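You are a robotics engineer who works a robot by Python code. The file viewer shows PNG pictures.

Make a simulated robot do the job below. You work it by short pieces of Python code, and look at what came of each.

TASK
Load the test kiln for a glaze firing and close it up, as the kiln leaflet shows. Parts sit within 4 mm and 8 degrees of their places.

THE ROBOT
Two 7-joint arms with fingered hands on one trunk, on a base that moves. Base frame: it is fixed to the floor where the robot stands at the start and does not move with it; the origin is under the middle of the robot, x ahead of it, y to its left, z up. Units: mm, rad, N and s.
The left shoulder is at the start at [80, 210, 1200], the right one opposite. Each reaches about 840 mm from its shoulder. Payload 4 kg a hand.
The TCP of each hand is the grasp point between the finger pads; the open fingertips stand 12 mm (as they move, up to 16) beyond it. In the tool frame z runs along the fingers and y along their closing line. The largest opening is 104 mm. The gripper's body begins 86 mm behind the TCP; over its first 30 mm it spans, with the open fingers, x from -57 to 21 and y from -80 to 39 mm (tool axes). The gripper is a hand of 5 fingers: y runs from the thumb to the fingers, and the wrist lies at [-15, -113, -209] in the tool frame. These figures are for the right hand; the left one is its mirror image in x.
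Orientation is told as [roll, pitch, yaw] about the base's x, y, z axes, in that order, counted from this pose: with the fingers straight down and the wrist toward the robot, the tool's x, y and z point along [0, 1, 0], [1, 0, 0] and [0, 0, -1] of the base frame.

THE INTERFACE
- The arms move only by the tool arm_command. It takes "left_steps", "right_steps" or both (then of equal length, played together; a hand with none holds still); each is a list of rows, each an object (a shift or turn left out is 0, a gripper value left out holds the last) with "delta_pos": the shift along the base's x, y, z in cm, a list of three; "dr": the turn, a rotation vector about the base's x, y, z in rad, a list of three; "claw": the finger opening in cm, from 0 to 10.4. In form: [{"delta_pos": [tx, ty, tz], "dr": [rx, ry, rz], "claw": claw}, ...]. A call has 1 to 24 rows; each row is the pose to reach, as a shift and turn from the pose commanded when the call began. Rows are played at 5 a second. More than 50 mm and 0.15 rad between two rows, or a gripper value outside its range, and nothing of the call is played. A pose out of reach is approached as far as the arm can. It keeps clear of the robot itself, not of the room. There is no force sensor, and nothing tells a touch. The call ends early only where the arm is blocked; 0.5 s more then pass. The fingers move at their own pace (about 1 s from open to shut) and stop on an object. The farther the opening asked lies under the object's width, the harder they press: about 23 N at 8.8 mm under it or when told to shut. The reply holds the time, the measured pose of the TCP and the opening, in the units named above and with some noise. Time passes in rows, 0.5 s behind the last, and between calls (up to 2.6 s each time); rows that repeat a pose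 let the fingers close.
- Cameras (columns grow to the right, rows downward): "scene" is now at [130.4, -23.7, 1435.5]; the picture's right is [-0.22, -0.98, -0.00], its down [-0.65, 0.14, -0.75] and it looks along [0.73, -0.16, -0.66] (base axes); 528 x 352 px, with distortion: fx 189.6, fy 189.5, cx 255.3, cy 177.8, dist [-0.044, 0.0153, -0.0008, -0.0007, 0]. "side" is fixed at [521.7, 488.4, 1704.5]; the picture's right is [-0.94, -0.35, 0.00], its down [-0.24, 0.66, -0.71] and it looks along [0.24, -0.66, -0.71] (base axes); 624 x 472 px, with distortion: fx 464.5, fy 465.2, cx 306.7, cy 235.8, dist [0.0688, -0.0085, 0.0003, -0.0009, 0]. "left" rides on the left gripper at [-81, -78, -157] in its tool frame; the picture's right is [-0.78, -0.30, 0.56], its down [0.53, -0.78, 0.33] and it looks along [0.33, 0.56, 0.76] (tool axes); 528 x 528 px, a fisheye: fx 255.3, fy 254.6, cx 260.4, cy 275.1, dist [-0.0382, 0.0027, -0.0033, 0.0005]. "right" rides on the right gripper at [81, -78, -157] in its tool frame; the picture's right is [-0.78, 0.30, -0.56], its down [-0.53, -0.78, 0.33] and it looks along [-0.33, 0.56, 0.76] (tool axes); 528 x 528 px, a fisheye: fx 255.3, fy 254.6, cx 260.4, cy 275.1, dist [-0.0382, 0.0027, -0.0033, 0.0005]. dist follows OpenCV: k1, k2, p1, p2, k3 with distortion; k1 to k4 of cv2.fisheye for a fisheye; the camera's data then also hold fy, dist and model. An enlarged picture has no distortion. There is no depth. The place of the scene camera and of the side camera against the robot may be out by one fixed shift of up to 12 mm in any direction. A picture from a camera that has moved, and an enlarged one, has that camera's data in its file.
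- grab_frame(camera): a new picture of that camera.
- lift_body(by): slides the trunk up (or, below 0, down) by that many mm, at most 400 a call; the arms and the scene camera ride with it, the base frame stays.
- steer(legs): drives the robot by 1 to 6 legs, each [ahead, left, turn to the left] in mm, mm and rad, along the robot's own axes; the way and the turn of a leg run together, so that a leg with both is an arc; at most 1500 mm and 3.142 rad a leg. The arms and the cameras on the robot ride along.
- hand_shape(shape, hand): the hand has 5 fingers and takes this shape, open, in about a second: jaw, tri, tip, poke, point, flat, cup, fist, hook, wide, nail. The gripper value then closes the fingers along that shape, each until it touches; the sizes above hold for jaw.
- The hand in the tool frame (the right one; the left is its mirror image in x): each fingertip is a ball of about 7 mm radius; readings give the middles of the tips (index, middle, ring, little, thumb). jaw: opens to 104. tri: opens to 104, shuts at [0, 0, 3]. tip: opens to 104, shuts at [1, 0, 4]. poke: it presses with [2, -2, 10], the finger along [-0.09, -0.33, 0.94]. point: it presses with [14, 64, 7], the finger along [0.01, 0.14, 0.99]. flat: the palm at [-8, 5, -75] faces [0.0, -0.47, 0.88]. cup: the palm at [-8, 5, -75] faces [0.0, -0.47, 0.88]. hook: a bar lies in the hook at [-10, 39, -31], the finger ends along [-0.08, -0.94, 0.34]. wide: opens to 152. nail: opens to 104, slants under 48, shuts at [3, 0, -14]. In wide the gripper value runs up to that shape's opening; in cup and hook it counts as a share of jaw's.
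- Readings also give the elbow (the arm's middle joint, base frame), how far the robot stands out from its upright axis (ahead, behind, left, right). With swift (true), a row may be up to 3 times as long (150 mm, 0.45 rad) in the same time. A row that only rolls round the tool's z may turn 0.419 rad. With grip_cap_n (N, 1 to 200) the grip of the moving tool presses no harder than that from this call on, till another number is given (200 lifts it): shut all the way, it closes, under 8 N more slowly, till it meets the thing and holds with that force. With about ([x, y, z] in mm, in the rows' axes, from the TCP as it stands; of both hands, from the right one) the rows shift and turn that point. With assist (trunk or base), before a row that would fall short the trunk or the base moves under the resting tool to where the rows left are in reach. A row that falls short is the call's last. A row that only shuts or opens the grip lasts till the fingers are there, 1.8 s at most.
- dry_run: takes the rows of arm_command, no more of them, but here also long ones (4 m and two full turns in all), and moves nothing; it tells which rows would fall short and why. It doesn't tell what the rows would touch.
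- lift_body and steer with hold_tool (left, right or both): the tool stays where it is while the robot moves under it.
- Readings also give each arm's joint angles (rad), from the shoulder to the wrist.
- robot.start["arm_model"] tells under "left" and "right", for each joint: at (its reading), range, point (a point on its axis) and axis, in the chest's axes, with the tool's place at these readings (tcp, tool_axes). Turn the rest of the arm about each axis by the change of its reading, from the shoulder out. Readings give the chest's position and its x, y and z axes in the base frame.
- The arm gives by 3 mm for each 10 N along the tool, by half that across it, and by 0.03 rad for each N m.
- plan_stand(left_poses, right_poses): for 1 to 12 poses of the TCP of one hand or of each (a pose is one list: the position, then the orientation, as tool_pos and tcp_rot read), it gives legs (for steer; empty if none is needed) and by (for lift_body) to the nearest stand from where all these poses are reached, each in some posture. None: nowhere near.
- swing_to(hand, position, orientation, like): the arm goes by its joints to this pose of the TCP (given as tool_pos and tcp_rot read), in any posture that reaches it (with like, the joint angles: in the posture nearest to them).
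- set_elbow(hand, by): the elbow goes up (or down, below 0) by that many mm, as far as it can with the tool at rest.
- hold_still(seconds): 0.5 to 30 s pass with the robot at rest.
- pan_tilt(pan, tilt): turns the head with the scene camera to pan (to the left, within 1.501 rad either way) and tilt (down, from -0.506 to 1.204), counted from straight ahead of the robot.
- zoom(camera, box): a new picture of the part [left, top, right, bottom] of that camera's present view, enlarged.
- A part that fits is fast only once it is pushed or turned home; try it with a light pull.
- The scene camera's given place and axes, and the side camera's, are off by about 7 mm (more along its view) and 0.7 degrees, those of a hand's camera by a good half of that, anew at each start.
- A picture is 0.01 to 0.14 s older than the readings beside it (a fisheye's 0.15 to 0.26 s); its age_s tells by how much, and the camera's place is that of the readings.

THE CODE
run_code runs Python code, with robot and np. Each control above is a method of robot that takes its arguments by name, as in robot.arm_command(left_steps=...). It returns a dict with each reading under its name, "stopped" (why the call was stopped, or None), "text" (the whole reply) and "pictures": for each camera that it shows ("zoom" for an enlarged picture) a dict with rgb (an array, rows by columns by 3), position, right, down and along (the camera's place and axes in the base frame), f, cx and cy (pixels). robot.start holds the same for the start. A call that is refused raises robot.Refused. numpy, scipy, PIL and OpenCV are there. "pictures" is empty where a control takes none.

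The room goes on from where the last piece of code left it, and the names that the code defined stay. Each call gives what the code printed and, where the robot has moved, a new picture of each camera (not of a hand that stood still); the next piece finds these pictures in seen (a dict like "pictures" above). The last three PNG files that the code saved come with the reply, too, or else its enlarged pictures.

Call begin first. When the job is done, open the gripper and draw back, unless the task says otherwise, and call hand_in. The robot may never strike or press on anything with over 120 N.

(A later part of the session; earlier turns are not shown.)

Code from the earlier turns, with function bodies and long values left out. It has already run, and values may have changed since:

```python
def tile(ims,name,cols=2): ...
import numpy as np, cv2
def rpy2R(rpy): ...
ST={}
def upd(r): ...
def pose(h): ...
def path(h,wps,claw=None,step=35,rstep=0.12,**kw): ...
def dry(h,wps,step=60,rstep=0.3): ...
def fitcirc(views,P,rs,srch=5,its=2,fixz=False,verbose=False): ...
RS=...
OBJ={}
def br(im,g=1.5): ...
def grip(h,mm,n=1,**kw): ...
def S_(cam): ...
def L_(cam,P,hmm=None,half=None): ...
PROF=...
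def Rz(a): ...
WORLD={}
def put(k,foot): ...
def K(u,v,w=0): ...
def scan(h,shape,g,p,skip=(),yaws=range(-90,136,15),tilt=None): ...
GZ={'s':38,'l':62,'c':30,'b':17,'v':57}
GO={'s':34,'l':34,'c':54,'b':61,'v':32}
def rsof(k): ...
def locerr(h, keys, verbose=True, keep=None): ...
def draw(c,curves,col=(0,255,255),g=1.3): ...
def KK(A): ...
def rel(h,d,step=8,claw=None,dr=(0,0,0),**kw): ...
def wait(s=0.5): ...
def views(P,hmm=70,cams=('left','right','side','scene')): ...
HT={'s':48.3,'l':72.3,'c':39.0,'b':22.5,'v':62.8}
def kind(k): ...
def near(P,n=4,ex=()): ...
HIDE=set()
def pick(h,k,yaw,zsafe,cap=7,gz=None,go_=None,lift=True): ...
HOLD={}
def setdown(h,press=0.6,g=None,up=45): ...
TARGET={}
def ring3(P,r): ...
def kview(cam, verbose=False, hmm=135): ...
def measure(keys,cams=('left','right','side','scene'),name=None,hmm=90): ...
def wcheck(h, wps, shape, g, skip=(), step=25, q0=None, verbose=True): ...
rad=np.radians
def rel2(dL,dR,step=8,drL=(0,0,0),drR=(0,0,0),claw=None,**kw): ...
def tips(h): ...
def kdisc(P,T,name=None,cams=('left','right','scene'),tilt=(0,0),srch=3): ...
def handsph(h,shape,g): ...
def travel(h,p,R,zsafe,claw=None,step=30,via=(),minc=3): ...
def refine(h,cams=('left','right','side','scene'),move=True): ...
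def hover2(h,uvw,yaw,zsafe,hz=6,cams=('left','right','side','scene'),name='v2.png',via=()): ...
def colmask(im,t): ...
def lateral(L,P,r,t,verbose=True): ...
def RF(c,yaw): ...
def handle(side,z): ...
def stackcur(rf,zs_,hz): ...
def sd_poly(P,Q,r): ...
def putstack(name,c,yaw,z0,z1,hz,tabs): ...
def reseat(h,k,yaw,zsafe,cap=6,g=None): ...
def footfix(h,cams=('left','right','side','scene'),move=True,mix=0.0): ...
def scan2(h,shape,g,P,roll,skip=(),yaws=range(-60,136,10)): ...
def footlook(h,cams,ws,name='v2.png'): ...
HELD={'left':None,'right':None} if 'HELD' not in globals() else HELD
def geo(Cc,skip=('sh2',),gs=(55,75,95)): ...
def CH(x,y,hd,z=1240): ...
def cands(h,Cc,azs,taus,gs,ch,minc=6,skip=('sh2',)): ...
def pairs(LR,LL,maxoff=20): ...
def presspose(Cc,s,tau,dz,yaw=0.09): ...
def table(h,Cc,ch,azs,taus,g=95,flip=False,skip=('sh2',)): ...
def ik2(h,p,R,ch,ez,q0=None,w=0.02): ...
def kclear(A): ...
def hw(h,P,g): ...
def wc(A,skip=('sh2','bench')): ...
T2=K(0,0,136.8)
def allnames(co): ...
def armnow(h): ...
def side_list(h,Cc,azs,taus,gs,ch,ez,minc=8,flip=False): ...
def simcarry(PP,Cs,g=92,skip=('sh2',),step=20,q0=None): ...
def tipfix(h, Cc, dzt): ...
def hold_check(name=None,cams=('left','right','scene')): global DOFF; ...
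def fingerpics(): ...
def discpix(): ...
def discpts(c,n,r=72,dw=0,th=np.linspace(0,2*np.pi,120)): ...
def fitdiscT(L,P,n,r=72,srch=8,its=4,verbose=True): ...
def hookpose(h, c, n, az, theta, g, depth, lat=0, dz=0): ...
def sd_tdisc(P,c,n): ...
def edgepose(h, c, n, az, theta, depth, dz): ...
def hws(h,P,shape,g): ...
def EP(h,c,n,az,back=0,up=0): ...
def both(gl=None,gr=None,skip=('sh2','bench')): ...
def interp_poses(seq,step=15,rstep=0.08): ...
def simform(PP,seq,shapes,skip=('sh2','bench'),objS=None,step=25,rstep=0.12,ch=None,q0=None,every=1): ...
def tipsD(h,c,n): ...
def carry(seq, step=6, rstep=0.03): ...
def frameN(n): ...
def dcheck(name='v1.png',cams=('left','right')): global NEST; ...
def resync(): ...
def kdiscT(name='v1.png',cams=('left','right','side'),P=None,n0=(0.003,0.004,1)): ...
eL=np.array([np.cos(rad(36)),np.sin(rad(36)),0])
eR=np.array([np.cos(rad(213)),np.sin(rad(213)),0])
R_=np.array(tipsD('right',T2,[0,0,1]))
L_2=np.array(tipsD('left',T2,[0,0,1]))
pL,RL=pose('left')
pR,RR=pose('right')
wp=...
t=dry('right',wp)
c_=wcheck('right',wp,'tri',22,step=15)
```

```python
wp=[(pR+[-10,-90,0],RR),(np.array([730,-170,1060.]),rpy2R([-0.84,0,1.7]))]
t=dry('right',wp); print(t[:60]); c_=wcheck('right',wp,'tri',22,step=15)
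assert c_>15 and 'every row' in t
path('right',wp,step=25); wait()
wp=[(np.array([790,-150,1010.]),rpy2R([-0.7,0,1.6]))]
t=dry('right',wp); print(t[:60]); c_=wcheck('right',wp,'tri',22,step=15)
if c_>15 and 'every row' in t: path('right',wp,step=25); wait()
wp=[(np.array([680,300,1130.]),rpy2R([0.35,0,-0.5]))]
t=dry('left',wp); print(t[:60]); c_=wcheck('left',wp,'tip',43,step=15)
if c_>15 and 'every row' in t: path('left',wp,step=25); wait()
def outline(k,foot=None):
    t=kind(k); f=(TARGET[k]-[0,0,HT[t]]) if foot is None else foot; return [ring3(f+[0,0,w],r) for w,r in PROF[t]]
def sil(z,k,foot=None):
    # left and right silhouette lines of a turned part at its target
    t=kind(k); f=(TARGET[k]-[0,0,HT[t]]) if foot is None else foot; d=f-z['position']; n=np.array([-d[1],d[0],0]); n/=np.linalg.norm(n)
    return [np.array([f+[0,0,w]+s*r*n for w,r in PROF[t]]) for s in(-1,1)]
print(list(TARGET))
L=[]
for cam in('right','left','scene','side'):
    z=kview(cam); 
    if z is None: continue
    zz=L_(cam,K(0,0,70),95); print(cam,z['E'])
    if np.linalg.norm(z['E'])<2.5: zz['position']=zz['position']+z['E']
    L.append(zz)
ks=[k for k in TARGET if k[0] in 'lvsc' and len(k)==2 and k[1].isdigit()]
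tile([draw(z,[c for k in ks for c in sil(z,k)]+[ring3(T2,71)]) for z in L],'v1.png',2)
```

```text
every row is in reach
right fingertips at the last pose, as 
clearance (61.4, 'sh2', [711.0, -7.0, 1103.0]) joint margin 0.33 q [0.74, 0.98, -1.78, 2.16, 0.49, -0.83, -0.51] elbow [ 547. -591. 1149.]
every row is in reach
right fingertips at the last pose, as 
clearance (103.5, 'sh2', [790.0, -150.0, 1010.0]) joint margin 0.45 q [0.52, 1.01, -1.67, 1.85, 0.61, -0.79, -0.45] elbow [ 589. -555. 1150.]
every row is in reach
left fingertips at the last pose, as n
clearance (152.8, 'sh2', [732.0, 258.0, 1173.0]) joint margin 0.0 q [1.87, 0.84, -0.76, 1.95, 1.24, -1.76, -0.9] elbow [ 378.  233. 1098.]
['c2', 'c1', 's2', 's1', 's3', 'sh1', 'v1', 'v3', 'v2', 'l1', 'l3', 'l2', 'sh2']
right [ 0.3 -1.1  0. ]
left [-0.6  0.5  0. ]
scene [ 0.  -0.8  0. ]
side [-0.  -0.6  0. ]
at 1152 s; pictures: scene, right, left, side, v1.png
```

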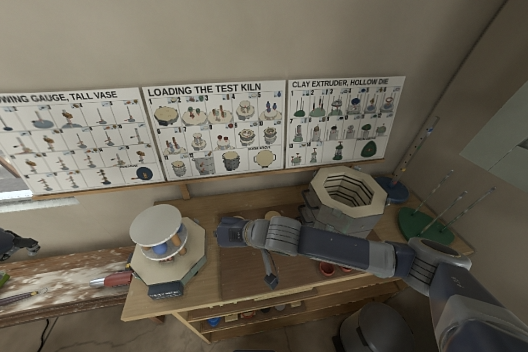

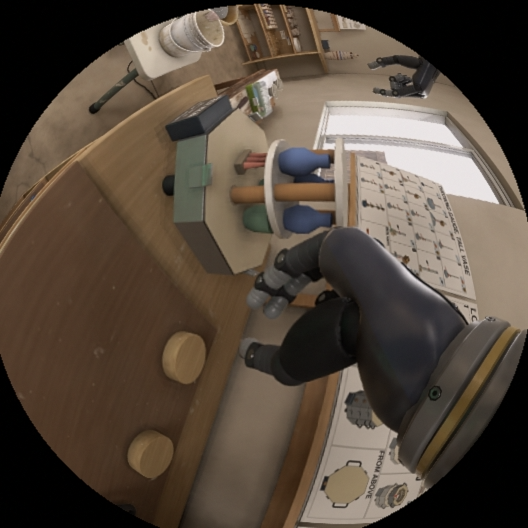

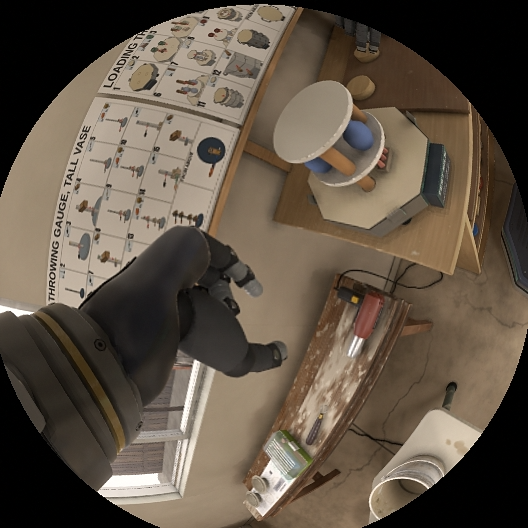

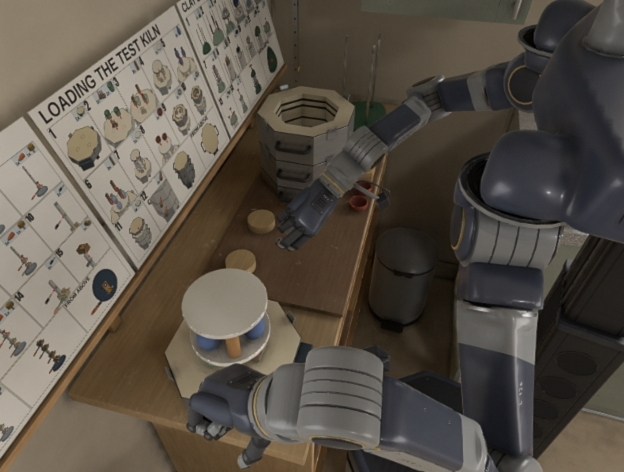

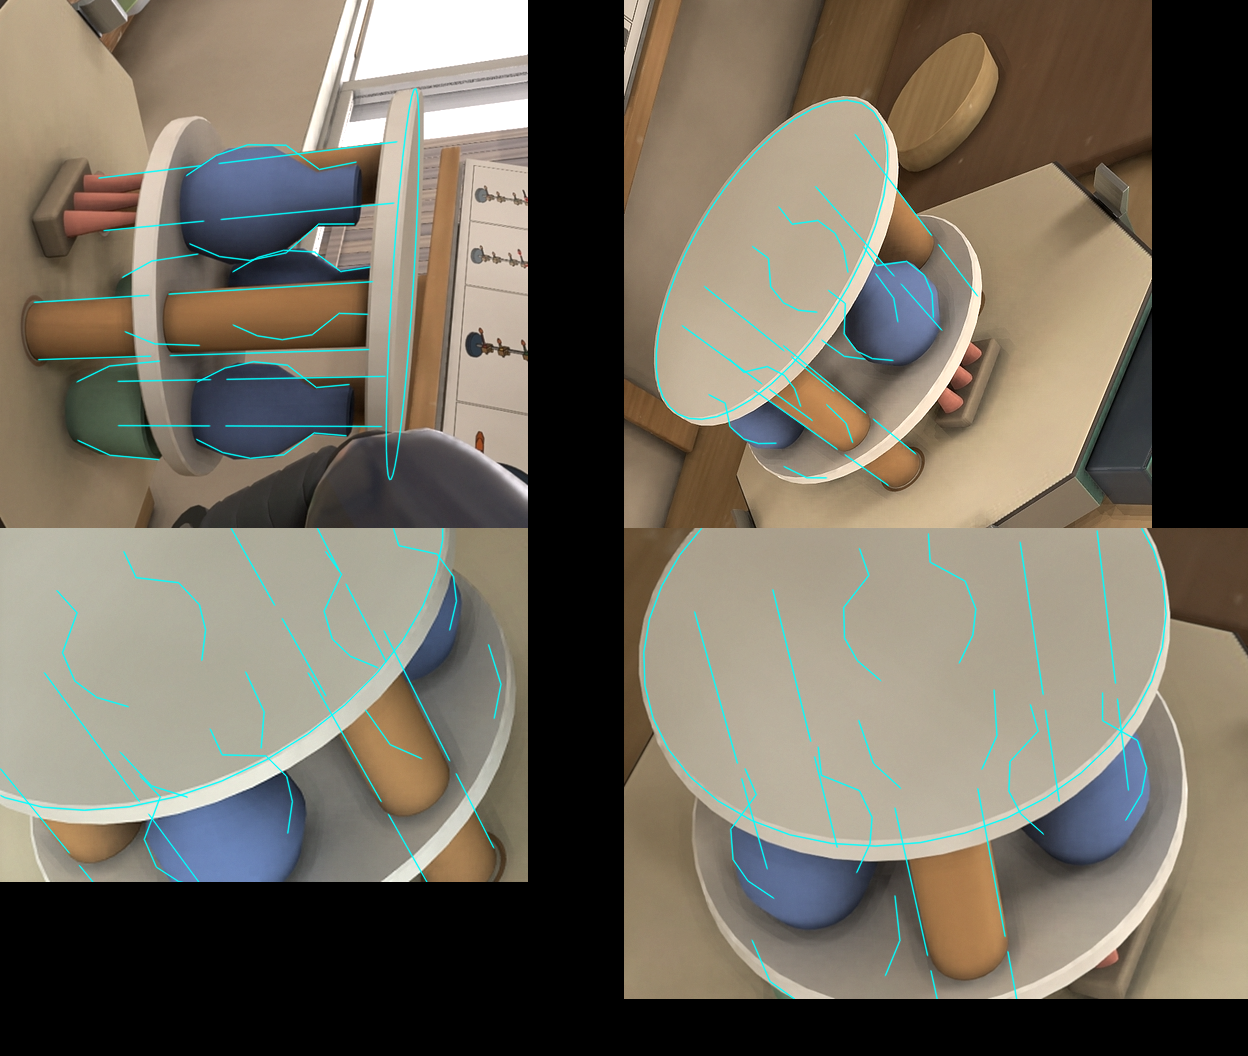

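```python
wp=[(np.array([740,-250,1070.]),rpy2R([-0.3,0,1.0])),(np.array([690,-380,1080.]),rpy2R([0,0,0.3]))]
t=dry('right',wp); print(t[:60]); c_=wcheck('right',wp,'tri',22,step=15)
assert c_>15 and 'every row' in t
path('right',wp,step=30,claw=61); wait()
print(GZ,GO,HT,RS,WORLD['block'][1:])
for k in('b1','b2'):
    print(k,scan('right','tri',61,OBJ[k]-[0,0,HT['b']]+[0,0,GZ['b']+3.5],(k,'board','bench'),yaws=range(-45,106,15)))
for u in(-36,36): print(u,scan('right','tri',61,K(u,0,136.8)+[0,0,GZ['b']+3.5],(),yaws=range(-15,106,15)))
```

```text
every row is in reach
right fingertips at the last pose, as 
clearance (85.6, 'st_t11', [690.0, -380.0, 1080.0]) joint margin 0.23 q [1.22, 0.84, -1.35, 2.34, 0.82, -1.6, 0.39] elbow [ 429. -610. 1109.]
{'s': 38, 'l': 62, 'c': 30, 'b': 17, 'v': 56} {'s': 32, 'l': 32, 'c': 54, 'b': 61, 'v': 30} {'s': 48.3, 'l': 72.3, 'c': 39.0, 'b': 22.5, 'v': 62.8, 'sh': 8} {'cR': [12, 13.7], 'cB': [12, 13.7], 'cL': [12, 13.7], 's': [4, 11], 'l': [4, 11], 'v': [7, 10], 'c': [18, 21], 'b': [22.25, 24.9], 'p': [11], 'sh': [72]} (array([ 728, -625,  878]), array([18, 55, 19]), 0.083)
b1 -45:4.4b2 -30:10.7st_body -15:12.7st_t01 0:10.0st_t01 15:14.0st_body 30:15.0st_body 45:12.4st_t01 60:9.8b2 75:1.5b2 90:-7.9st_body 105:-32.6st_body
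b2 -45:-2.2block -30:-0.8st_body -15:-7.4st_body 0:-12.8st_body 15:-14.5st_body 30:-8.8st_body 45:-8.7st_body 60:-11.2st_body 75:-10.2st_body 90:-8.7block 105:-24.4st_body
-36 0:9.5sh2! 15:9.5sh2 30:9.5sh2 45:9.5sh2 60:9.5sh2 75:9.5sh2 90:9.6sh2!
36 -15:9.5sh2 0:9.5sh2 15:9.5sh2 30:9.5sh2 45:9.5sh2 60:9.5sh2 75:9.5sh2 90:9.5sh2 105:9.5sh2!
at 1156 s; pictures: scene, right, side
```

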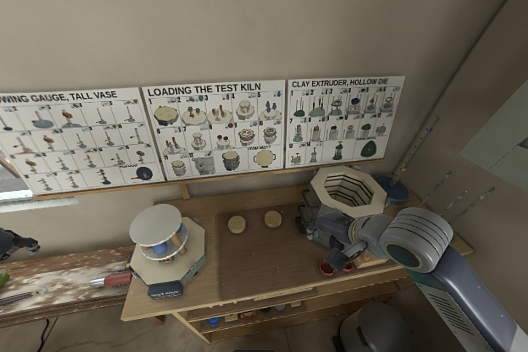

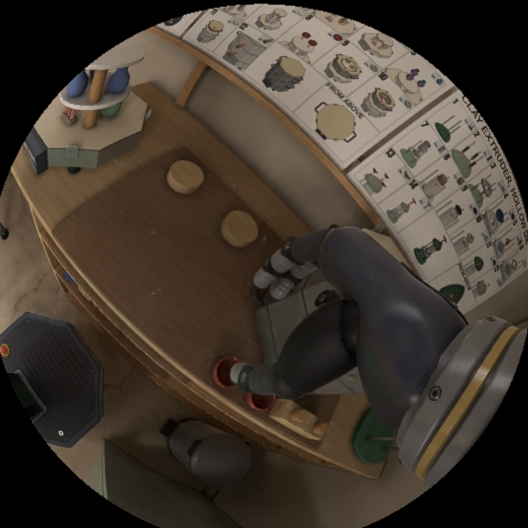

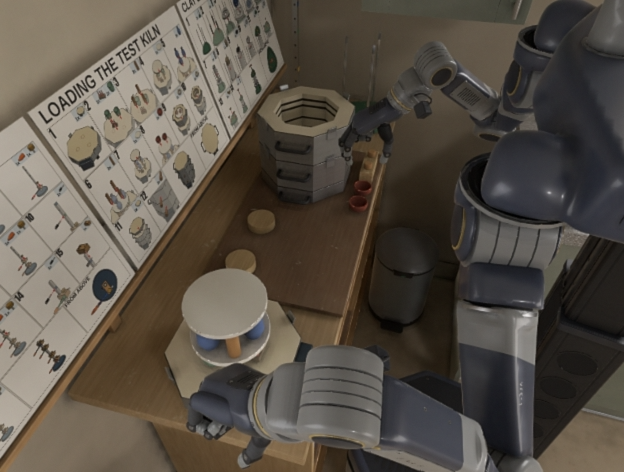

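```python
for k in('l1','l2','l3','v1','v2','v3'): HIDE.add(k)
print(HIDE,near(OBJ['b1'],3,('b1',)))
_near=near
def near(P,n=4,ex=()): return [k for k in _near(P,n,ex) if np.linalg.norm(OBJ[k][:2]-P[:2])<200]
a,b=pick('right','b1',28,1000,cap=5); tile([br(a),br(b)],'v1.png')
```

```text
{'c2', 'v3', 's3', 'cB', 'cR', 's2', 'l3', 'l2', 'l1', 'v2', 'c1', 'v1', 's1', 'cL'} ['b2']
clearance (14.8, 'st_body', [714.0, -458.0, 988.0]) joint margin 0.12 q [1.75, 0.61, -1.8, 1.85, 0.88, -1.08, -0.47] elbow [ 326. -557. 1069.]
right landmarks [('b1', [-0.1, -0.3], 1.79), ('b2', [-0.1, 0.2], 1.56)] -> [ 0.3 -0.3 -0.7]
at grasp [-0.6 -0.1  0.7]
gap 41.8 [[8.9, 28.2, 3.9], [-9.1, 25.4, 4.4], [-24.7, -4.9, -64.5], [-36.7, -6.5, -69.5], [0.3, -30.2, 2.7]]
gap 41.8
at 1166 s; pictures: scene, right, side, v1.png
```

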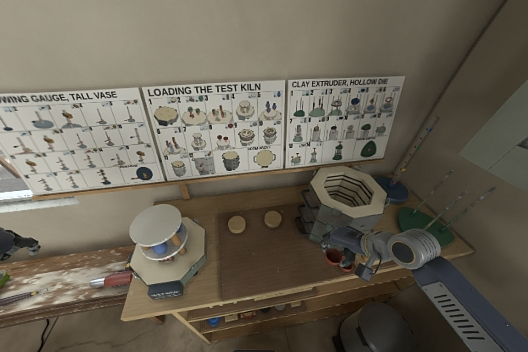

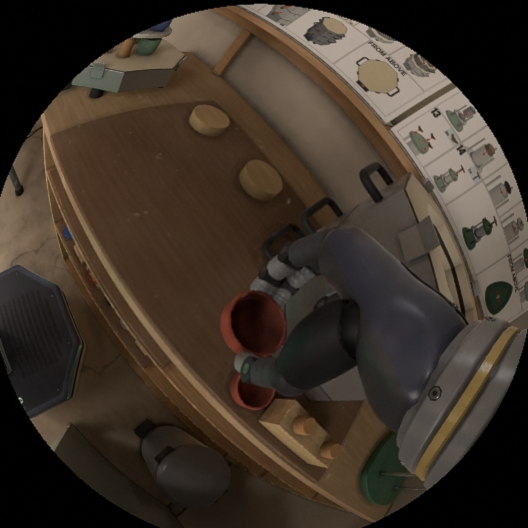

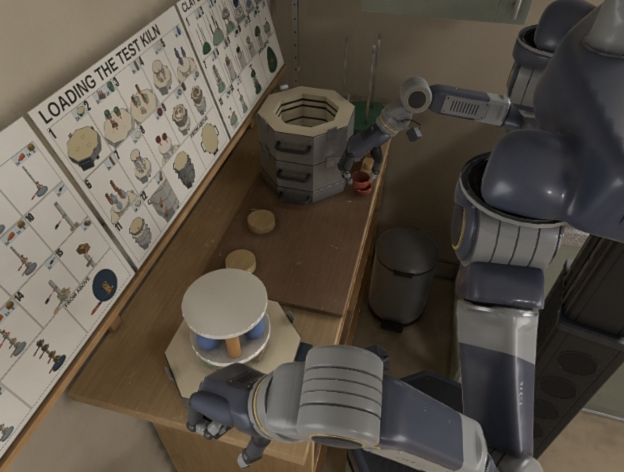

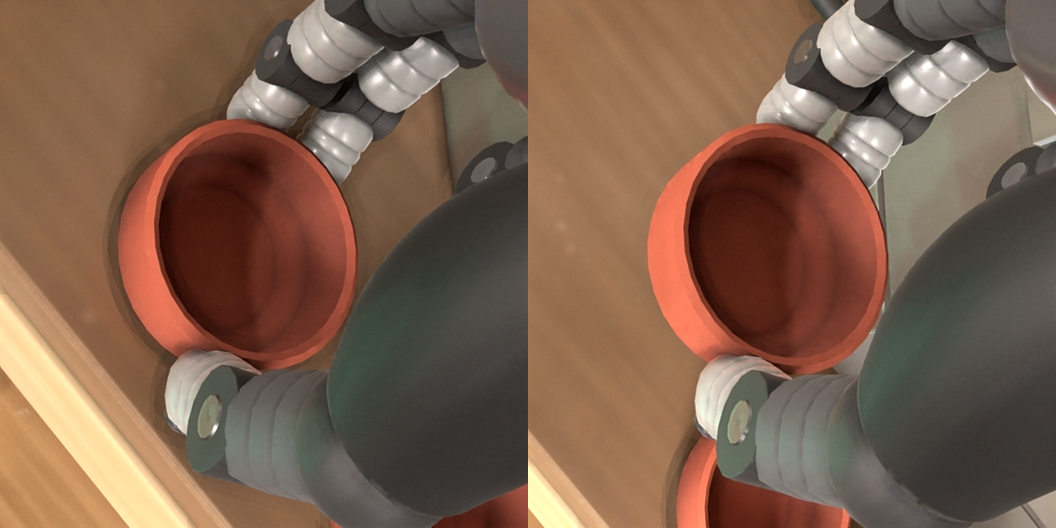

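```python
HELD['right']=True
wp=[(np.array([715,-340,985.]),pose('right')[1])]; c_=wcheck('right',wp,'tri',42,step=12); assert c_>8
path('right',wp,step=20); wait()
hover2('right',(-36,0,136.8),45,1125,name='v1.png'); print(HOLD['right']['down'],ST['right_finger_gap'])
```

```text
clearance (17.4, 'st_t11', [715.0, -446.0, 966.0]) joint margin 0.27 q [1.29, 0.69, -1.71, 2.12, 0.64, -1.27, 0.16] elbow [ 408. -586. 1082.]
clearance (21.0, 'sh2', [811.0, 107.0, 1098.0]) joint margin 0.34 q [-0.59, 1.4, -1.16, 0.8, 0.87, -1.15, 0.48] elbow [ 659. -267. 1251.]
 left shift [-0.1  0.6] top [-1.2 -1.2] 1.50; right shift [-0.  -1.7] top [-2.7 -0.3] 1.48; side shift [-0.2 -0.3] top [-2.4  1.2] 1.59; scene shift [-0.1 -0.8] top [-2.3 -0.4] 1.64;
 top off [-1.7  0.1 -1.1] res [1.7 0.3 0.4 0.2]
 left shift [0.  0.8] top [ 3.1 -0.3] 1.71; right shift [ 0.9 -0.4] top [0.4 0.4] 1.63; side shift [-0.  -0.6] top [-0.2  0. ] 1.68; scene shift [-0.1 -0.9] top [-0.4  0.4] 1.61;
 top off [-0.4  0.3  0.5] res [1.6 0.4 0.1 0.3]
5.089916149989676 40.6
at 1178 s; pictures: scene, right, side, v1.png
```

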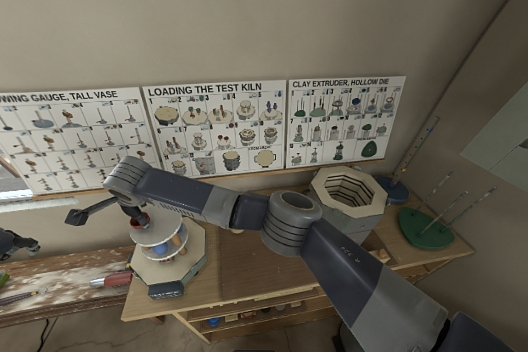

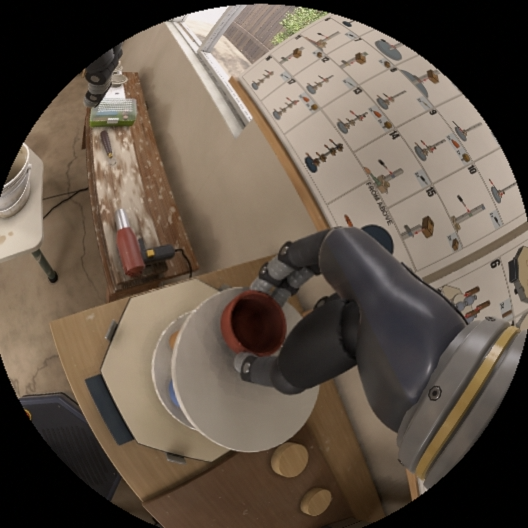

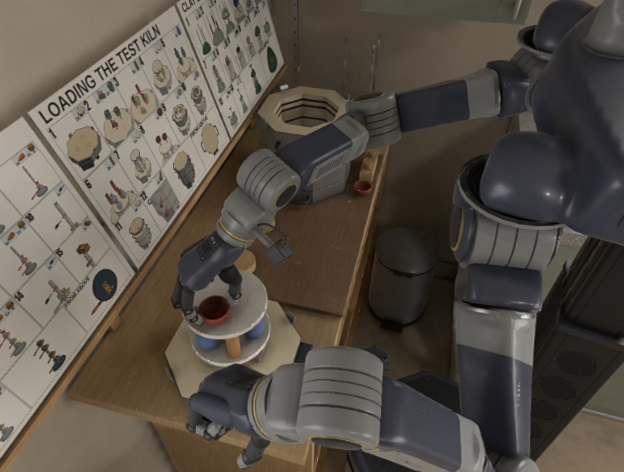

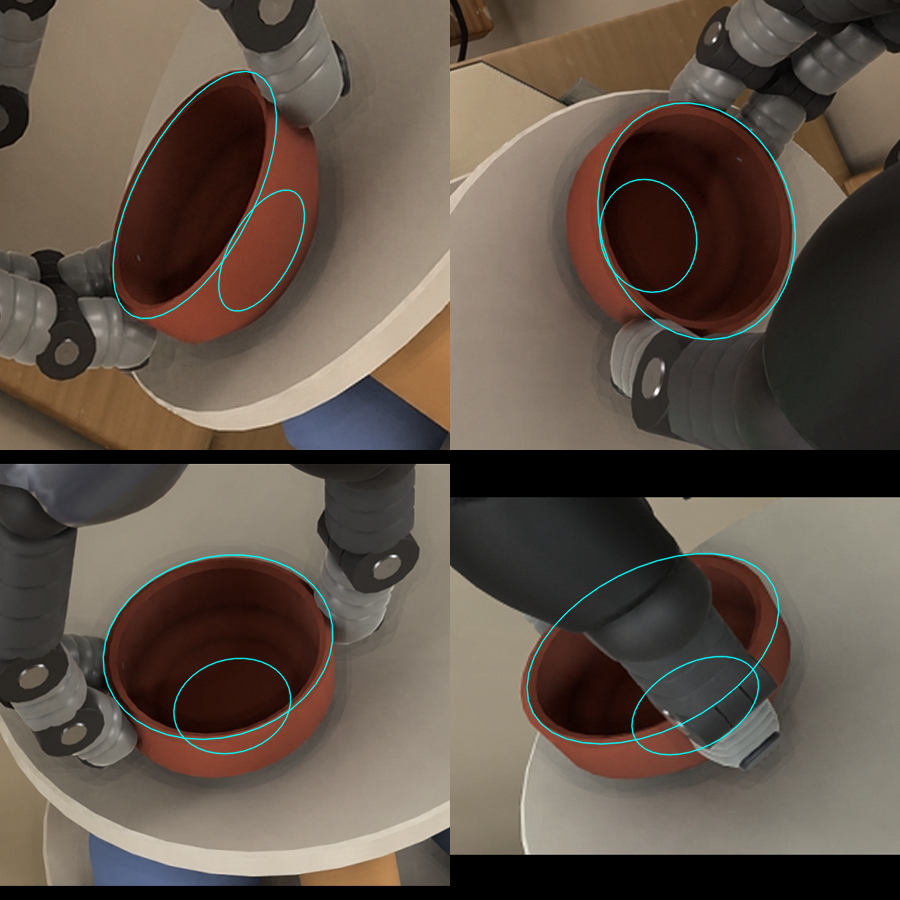

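```python
a=setdown('right',press=0.2,g=59,up=55)
L=measure(['b1'],name='v1.png',hmm=70)
G2=OBJ['b2']-[0,0,HT['b']]+[0,0,GZ['b']]
def scan3(h,shape,g,P,rolls,pitches,yaws,skip):
    out=[]; S=handsph(h,shape,g)
    for ro in rolls:
      for pi in pitches:
        for a in yaws:
            R=rpy2R([rad(ro),rad(pi),rad(a)]); p=np.array(P)-R@[0,0,3.5]; A=np.c_[S[:,:3]@R.T+p,S[:,3]]
            c=min(wc(A+[-dz*0.3,0,dz,0],skip) for dz in(0,12,25)); out.append((c,ro,pi,a))
    out.sort(key=lambda o:-o[0][0]); return out
for o in scan3('right','tri',60,G2,(0,-10,-20,-30),(0,-10),range(-60,100,10),('b2','board','bench'))[:10]: print(o)
```

```text
down [ 0.9 -0.9 -0.6]
b1 error (u,v) [-0.8  0.2] res [0.9 0.5 0.3 0.3]
((10.2, 'block'), -30, -10, 50)
((10.0, 'block'), -20, -10, 50)
((10.0, 'block'), -30, 0, 50)
((8.1, 'st_body'), -30, -10, 40)
((7.7, 'st_body'), -30, 0, 40)
((6.7, 'st_body'), -20, 0, 50)
((6.6, 'st_body'), -10, -10, 50)
((6.5, 'st_body'), -20, -10, 40)
((6.1, 'st_body'), -20, 0, 40)
((4.7, 'st_body'), -10, -10, 40)
at 1185 s; pictures: scene, right, side, v1.png
```

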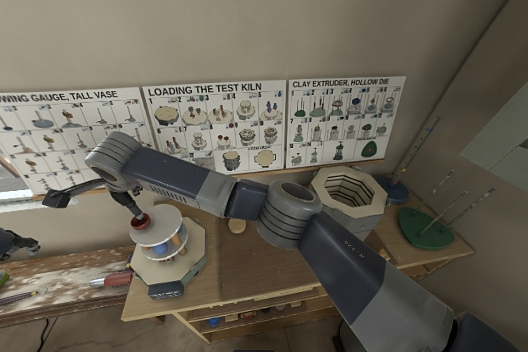

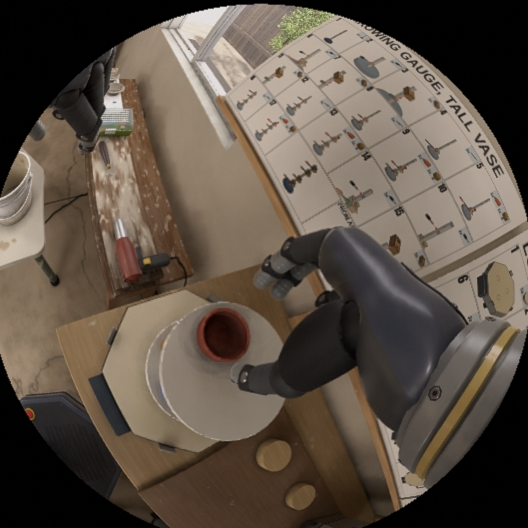

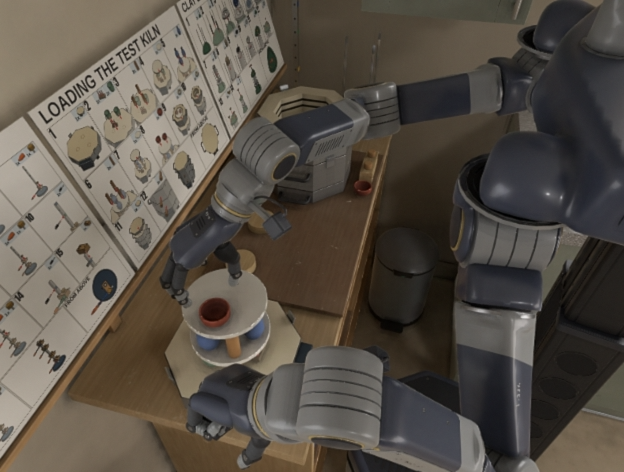

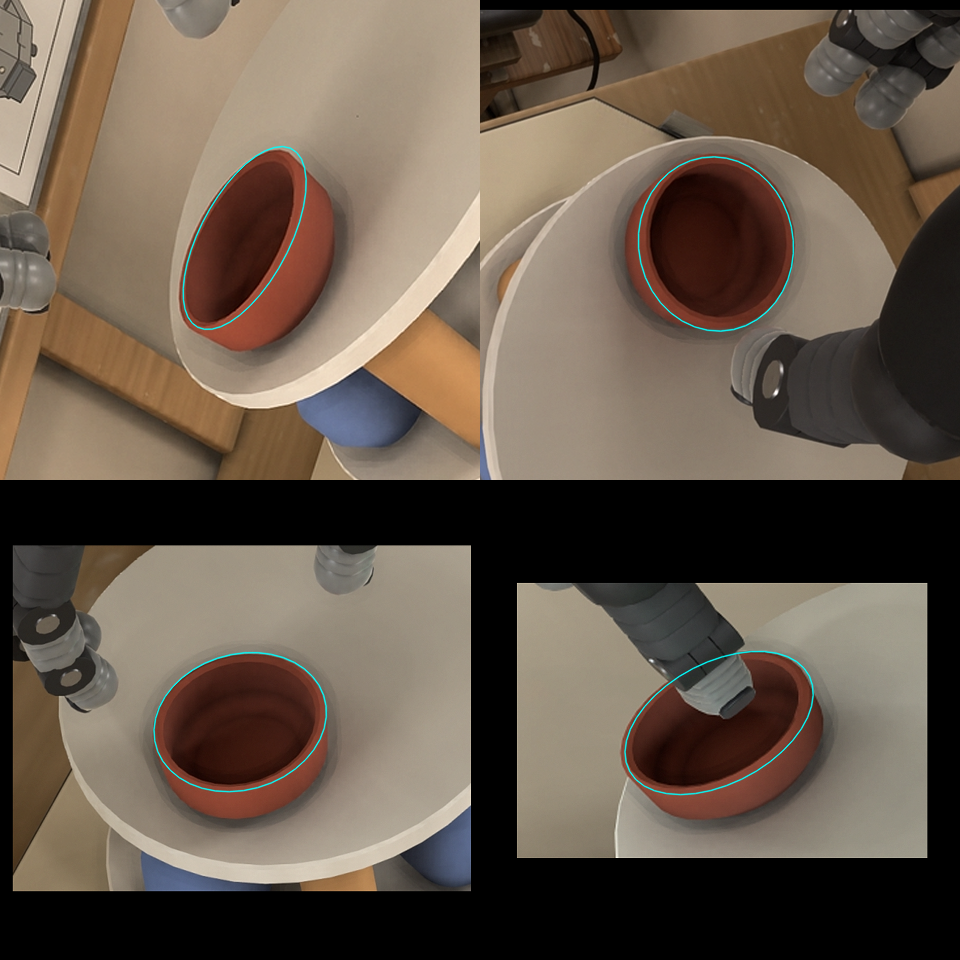

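```python
for o in scan3('right','tip',60,G2,(0,-10,-20,-30),(0,-10),range(-60,100,10),('b2','board','bench'))[:6]: print(o)
R=rpy2R([rad(-20),rad(-10),rad(50)])
wp=[(pose('right')[0]+[0,0,15],pose('right')[1]),(np.array([740,-200,1130.]),rpy2R([0,0,0.7])),(np.array([680,-450,1020.]),R),(np.array([680,-530,965.]),R)]
t=dry('right',wp); print(t[:60]); c_=wcheck('right',wp,'tri',59,step=15)
assert c_>12 and 'every row' in t
path('right',wp,step=30); wait(); both()
Pb=np.array([726,-590,890.]); L=views(Pb,90,cams=('right','side','scene')); 
cb,hb,yb=WORLD['block'][1:]
def boxc(c,h,yaw):
    o=[]
    for z in(-1,1): o.append(np.array([c+Rz(yaw)@(h*[a,b,z]) for a,b in((1,1),(1,-1),(-1,-1),(-1,1),(1,1))]))
    return o
tile([draw(z,boxc(cb,hb,yb)+[ring3(OBJ[k],r) for k,r in(('p1',10.5),('p2',10.5),('b2',25))]) for z in L],'v1.png',3)
```

```text
((14.8, 'st_body'), -20, -10, 40)
((14.8, 'st_body'), -30, -10, 40)
((13.6, 'st_body'), -30, 0, 40)
((10.9, 'block'), 0, -10, -40)
((10.3, 'st_body'), -30, -10, 30)
((10.2, 'block'), -30, -10, 50)
every row is in reach
right fingertips at the last pose, as 
clearance (47.0, 'st_body', [680.0, -530.0, 965.0]) joint margin 0.0 q [1.87, 1.34, -2.1, 1.93, 1.9, -0.45, -1.42] elbow [ 265. -655. 1251.]
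pair 296 L (172.3, 'b1') (179.0, 'l3') R (45.9, 'st_body') elbows [381.6, 225.9, 1094.4] [268.2, -661.9, 1258.2] chest 1309.6
at 1192 s; pictures: scene, right, side, v1.png
```

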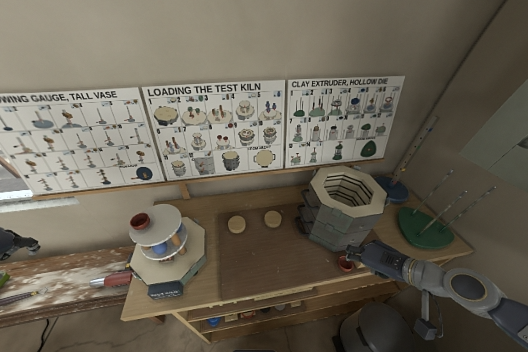

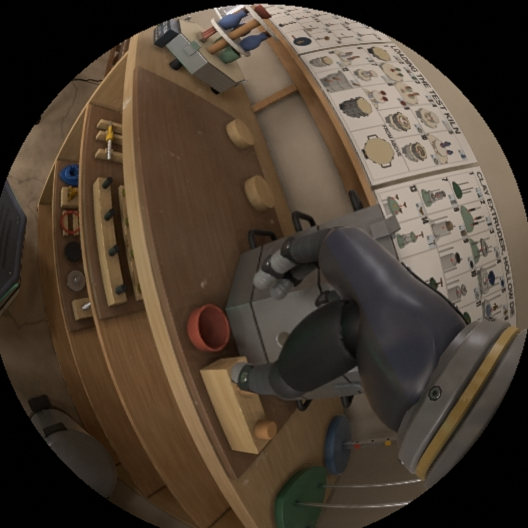

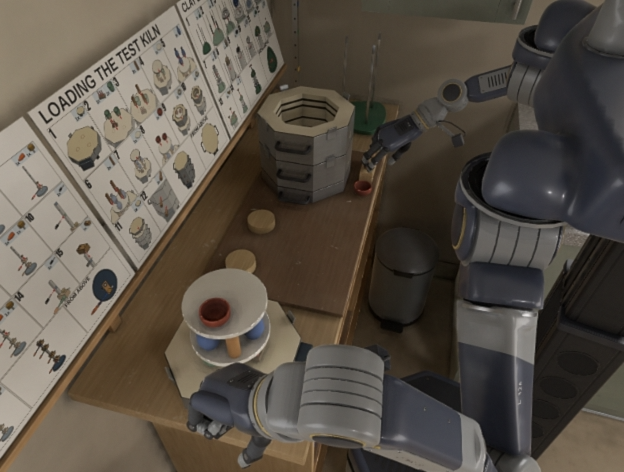

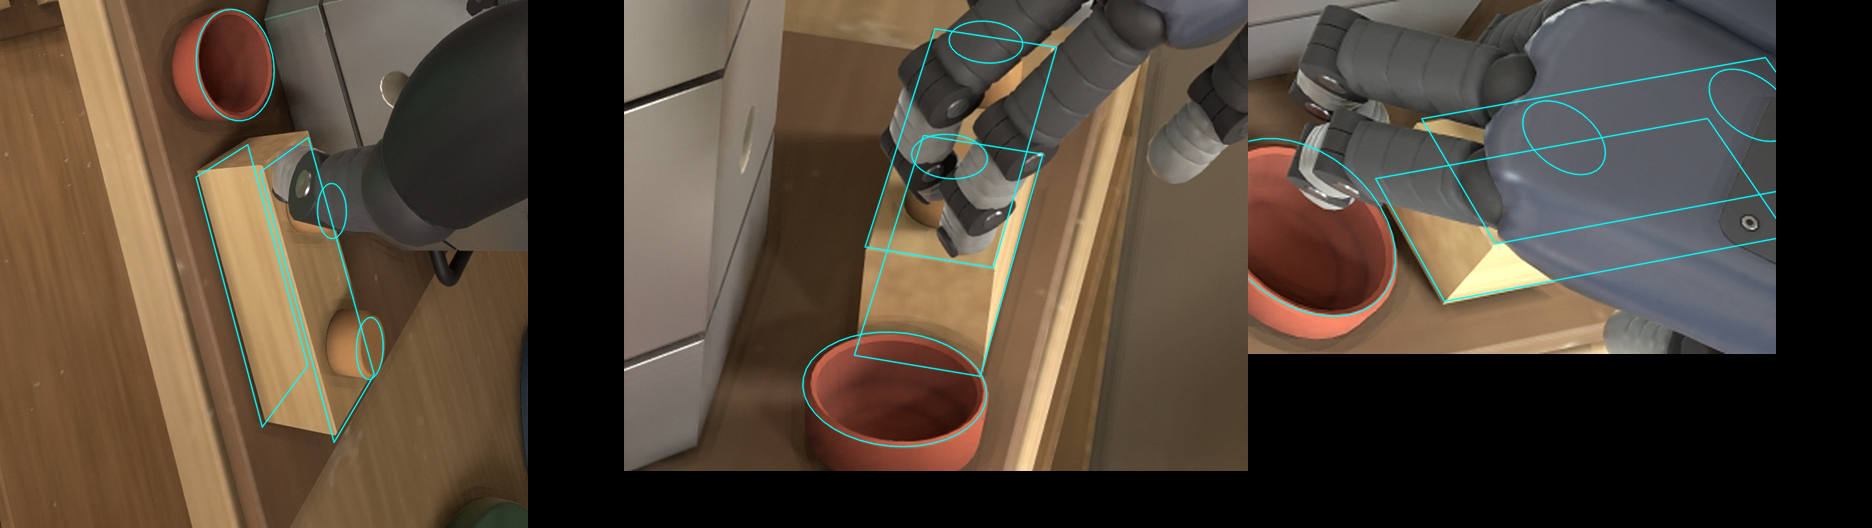

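```python
rel('right',[-10,15,10],step=10); upd(robot.hand_shape(shape='tip',hand='right')); grip('right',60,4,grip_cap_n=200); wait()
R=rpy2R([rad(-30),0,rad(40)]); G=OBJ['b2']-[0,0,HT['b']]+[0,0,16.5]-R@[0,-0.5,3.3]
wp=[(G+[-8,3,40],R),(G+[0,0,22],R)]; t=dry('right',wp+[(G,R)]); print(t[:100]); c_=wcheck('right',wp+[(G,R)],'tip',60,skip=('b2','board'),step=6)
assert c_>8 and 'every row' in t
path('right',wp,step=12); wait(); E=locerr('right',['b2']); d=G-pose('right')[0]-E*[1,1,0.5]
rel('right',[d[0],d[1],0]); rel('right',[0,0,d[2]],step=5); wait(); print(tips('right')-(OBJ['b2']-[0,0,22.5]))
grip('right',0,4,grip_cap_n=4); wait(); print(ST['right_finger_gap'],tips('right')-(OBJ['b2']-[0,0,22.5])); S_('right'); a=L_('right',OBJ['b2'],50)
rel('right',[-3,2,9],step=3); wait(); S_('right'); S_('scene'); b=L_('right',OBJ['b2']+[-3,2,9],50); tile([br(a),br(b),br(L_('scene',OBJ['b2'],60))],'v1.png',3)
```

```text
every row is in reach
right fingertips at the last pose, as now bent (base frame): [[750.0, -504.0, 
clearance (13.1, 'st_body', [720.0, -526.0, 902.0]) joint margin 0.0 q [1.85, 0.88, -2.17, 1.84, 0.55, -0.52, -0.53] elbow [ 291. -609. 1131.]
right landmarks [('b2', [1.2, 0.4], 2.21)] -> [0.6 0.7 0.4]
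[[ 29.3  22.1  15.9]
 [-28.9 -25.9  17. ]]
42.8 [[ 21.9  16.3  15.3]
 [-23.7 -21.3  16.4]]
at 1205 s; pictures: scene, right, side, v1.png
```

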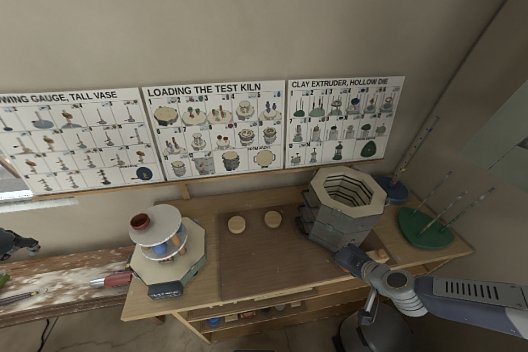

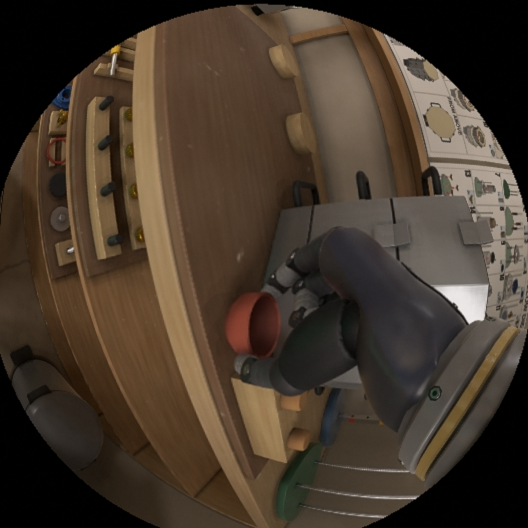

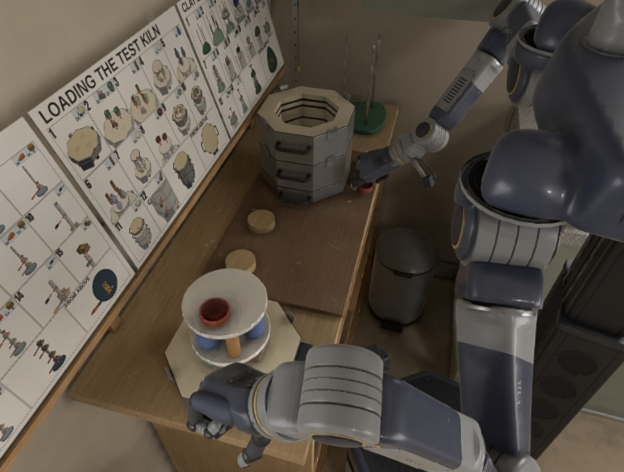

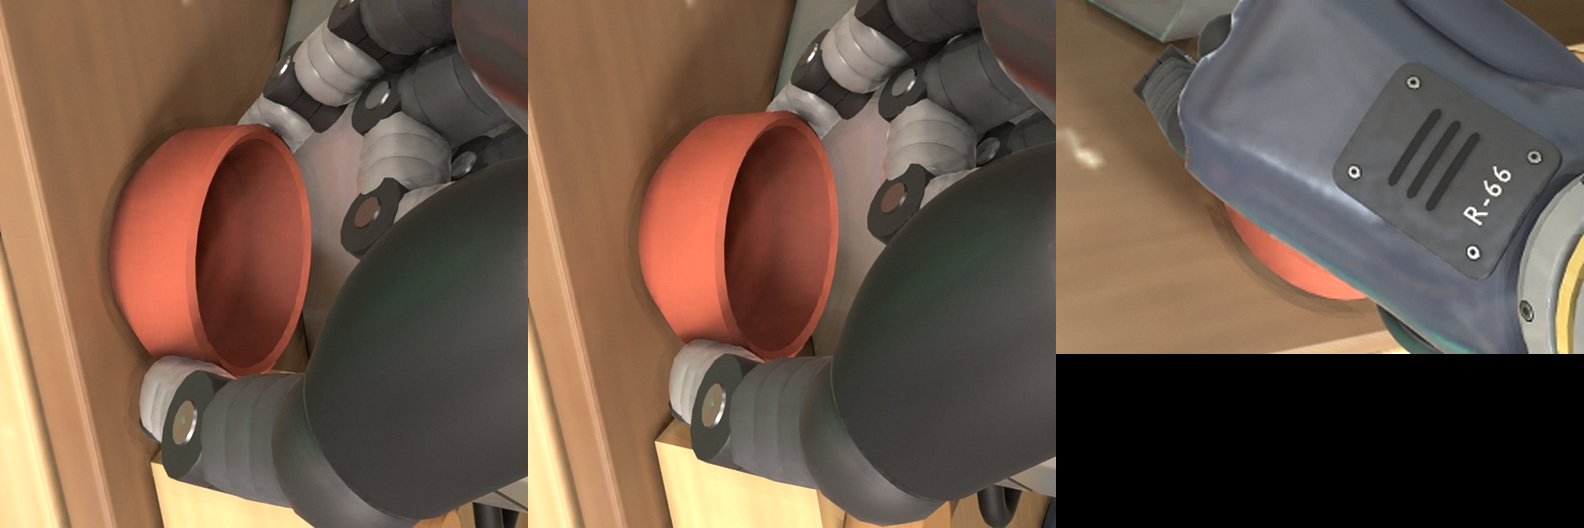

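```python
p,R=pose('right'); wp=[(p+[-2,60,0],R),(p+[15,190,0],R)]; c_=wcheck('right',wp,'tip',43,skip=('b2','board'),step=10); assert c_>8
path('right',wp,step=12); wait(); rel('right',[0,0,-9.3],step=3); wait(); p,R=pose('right'); 
grip('right',60,3); wait(); top=p+R@[0,-0.5,3.3]; top[2]=883.2; rel('right',[0,0,45],step=8); wait()
OBJ['b2']=top; put('b2',top-[0,0,22.5])
path('right',[(top+[0,0,60],rpy2R([0,0,rad(40)]))],step=15); wait(); upd(robot.hand_shape(shape='tri',hand='right')); grip('right',61,3,grip_cap_n=200); wait()
L=views(top,50,cams=('right','side','scene')); X,e=fitcirc(L,top,rsof('b2'),srch=7,fixz=True); print(X,top,e); OBJ['b2']=X; put('b2',X-[0,0,22.5])
a,b=pick('right','b2',40,945,cap=5); tile([br(a),br(b)],'v1.png')
```

```text
clearance (15.6, 'st_body', [717.0, -515.0, 889.0]) joint margin 0.0 q [1.5, 0.5, -2.34, 1.92, 2.86, 0.97, -3.0] elbow [ 373. -551. 1056.]
[ 718.9 -418.7  883.2] [ 719.7 -420.4  883.2] [1.2 0.1 4.1]
Traceback (most recent call last):
  File "code162", line 8, in <module>
    a,b=pick('right','b2',40,945,cap=5); tile([br(a),br(b)],'v1.png')
        ~~~~^^^^^^^^^^^^^^^^^^^^^^^^^^^
  File "code36", line 20, in pick
    travel(h,top+[0,0,22],R,zsafe,claw=g)
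    ~~~~~~^^^^^^^^^^^^^^^^^^^^^^^^^^^^^^^
  File "code75", line 17, in travel
    t=dry(h,wp); assert 'every row' in t,t
                        ^^^^^^^^^^^^^^^^
AssertionError: right hand would fall short: row 1, 2, 3, 4 (row 1: joint 3, 5 at its end (1 is at the shoulder); short by 41.0 mm and 0.017 rad; another posture of the arm reaches the last pose; with assist the robot looks for a place from which the rows are in reach)
right fingertips at the last pose, as now bent (base frame): [[742.0, -388.0, 901.0], [753.0, -400.0, 901.0], [729.0, -441.0, 960.0], [736.0, -450.0, 967.0], [689.0, -442.0, 902.0]]
at 1217 s; pictures: scene, right, side, 2893_zoom.png, 2895_zoom.png, 2897_zoom.png
```

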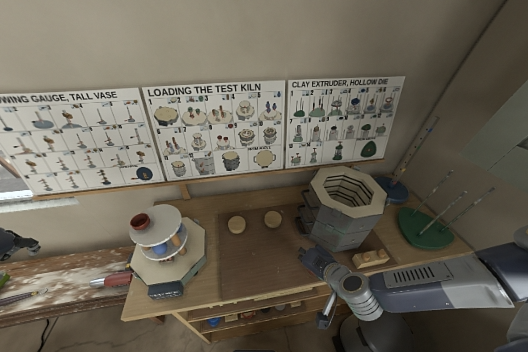

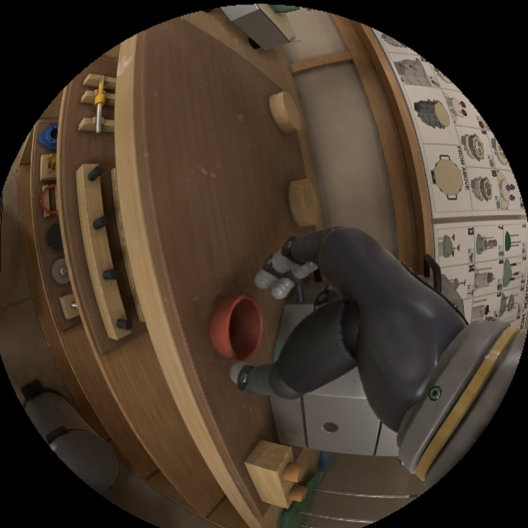

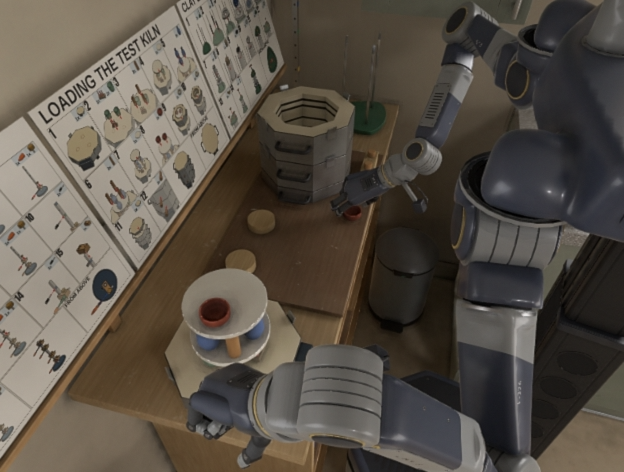

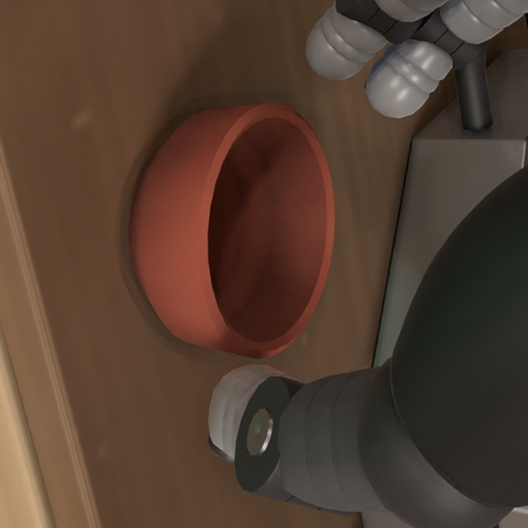

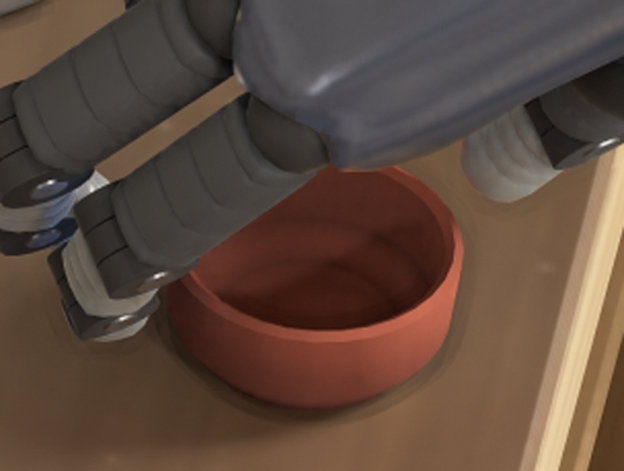

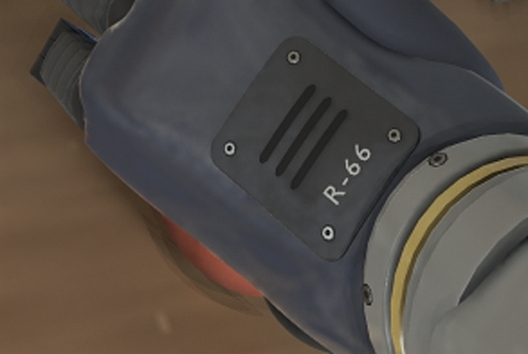

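```python
print(pose('right')[0],ST['right_tcp_rot'],ST['right_joint angles'],ST['right_elbow'],ST['chest position'],ST['trunk travel left (down, up)'])
upd(robot.lift_body(by=70)); wait(); print(pose('right')[0],ST['right_tcp_rot'],ST['right_joint angles'],ST['right_elbow'],ST['chest position']); both()
p,R=pose('right')
for name,wp in(('back right',[(p+[-10,-60,0],R)]),('pitch',[(p+[-10,0,0],rpy2R([rad(-30),rad(-20),rad(40)]))]),('roll more',[(p,rpy2R([rad(-50),0,rad(40)]))]),('forward',[(p+[20,0,0],R)]),('back',[(p+[-60,0,0],R)]),('yaw-',[(p,rpy2R([rad(-30),0,rad(10)]))]),('yaw+',[(p,rpy2R([rad(-30),0,rad(70)]))]),('down',[(p+[0,0,-40],R)]),('unroll',[(p,rpy2R([0,0,rad(40)]))])):
    print(name,dry('right',wp,15,0.08)[:110].replace('\n',' ')); wcheck('right',wp,'tri',61,step=8)
```

```text
[ 720.1 -417.6  896.2] [-0.513, -0.021, 0.71] [0.92, 1.398, -2.559, 2.0, 2.854, 0.88, -1.866] [538.7, -654.0, 1273.9] [336.3, -177.6, 1310.1] [-686.0, 154.0]
[ 720.1 -415.1  964.7] [-0.514, -0.021, 0.71] [0.911, 1.407, -2.562, 2.004, 2.855, 0.881, -1.855] [542.3, -651.6, 1346.3] [337.6, -178.0, 1380.8]
pair 296 L (204.5, 'b1') (219.0, 'l3') R (66.0, 'st_t11') elbows [378.5, 226.6, 1168.5] [542.3, -651.6, 1346.3] chest 1380.8
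back right every row is in reach right fingertips at the last pose, as now bent (base frame): [[735.0, -449.0, 959.0], [7
clearance (39.3, 'st_t01', [710.0, -475.0, 965.0]) joint margin 0.0 q [1.19, 1.43, -2.57, 1.97, 2.72, 0.65, -1.92] elbow [ 468. -683. 1357.]
pitch every row is in reach right fingertips at the last pose, as now bent (base frame): [[735.0, -389.0, 971.0], [7
clearance (59.6, 'b2', [710.0, -415.0, 965.0]) joint margin 0.0 q [1.81, 0.94, -2.57, 1.92, 2.2, 0.35, -2.07] elbow [ 301. -626. 1217.]
roll more every row is in reach right fingertips at the last pose, as now bent (base frame): [[747.0, -391.0, 957.0], [7
clearance (66.3, 'b2', [720.0, -415.0, 965.0]) joint margin 0.0 q [1.05, 1.03, -2.57, 1.94, 2.58, 1.24, -2.27] elbow [ 494. -640. 1242.]
forward right hand would fall short: row 2 (row 2: joint 3, 5 at its end (1 is at the shoulder); short by 7.0 mm and 0
clearance (52.9, 'st_t11', [740.0, -415.0, 965.0]) joint margin 0.0 q [0.84, 1.44, -2.57, 1.94, 2.86, 0.84, -1.77] elbow [ 564. -640. 1360.]
back every row is in reach right fingertips at the last pose, as now bent (base frame): [[685.0, -389.0, 959.0], [6
clearance (67.3, 'b2', [698.0, -415.0, 965.0]) joint margin 0.0 q [1.69, 1.0, -2.57, 2.11, 2.86, 0.72, -2.71] elbow [ 328. -646. 1234.]
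yaw- right hand would fall short: row 2, 3, 4, 5, 6, 7 (row 2: joint 3, 5 at its end (1 is at the shoulder); short 
clearance (49.4, 'st_t01', [720.0, -415.0, 965.0]) joint margin 0.0 q [1.87, 0.35, -2.43, 1.94, 2.7, 1.2, -2.87] elbow [ 337. -497. 1105.]
yaw+ every row is in reach right fingertips at the last pose, as now bent (base frame): [[728.0, -380.0, 958.0], [7
clearance (67.9, 'b2', [720.0, -415.0, 965.0]) joint margin 0.0 q [1.1, 1.47, -2.52, 1.89, 2.47, 0.25, -1.95] elbow [ 494. -676. 1368.]
down every row is in reach right fingertips at the last pose, as now bent (base frame): [[745.0, -389.0, 919.0], [7
clearance (30.8, 'b2', [720.0, -415.0, 925.0]) joint margin 0.0 q [0.98, 1.24, -2.57, 1.87, 2.77, 0.83, -1.92] elbow [ 522. -652. 1300.]
unroll right hand would fall short: row 1, 2, 3, 4, 5, 6, 7 (row 1: joint 3, 5 at its end (1 is at the shoulder); sho
clearance (30.9, 'st_t11', [720.0, -415.0, 965.0]) joint margin 0.0 q [0.92, 1.62, -2.53, 1.8, 2.86, 0.11, -1.38] elbow [ 543. -652. 1413.]
at 1219 s; pictures: scene, right, left, side
```

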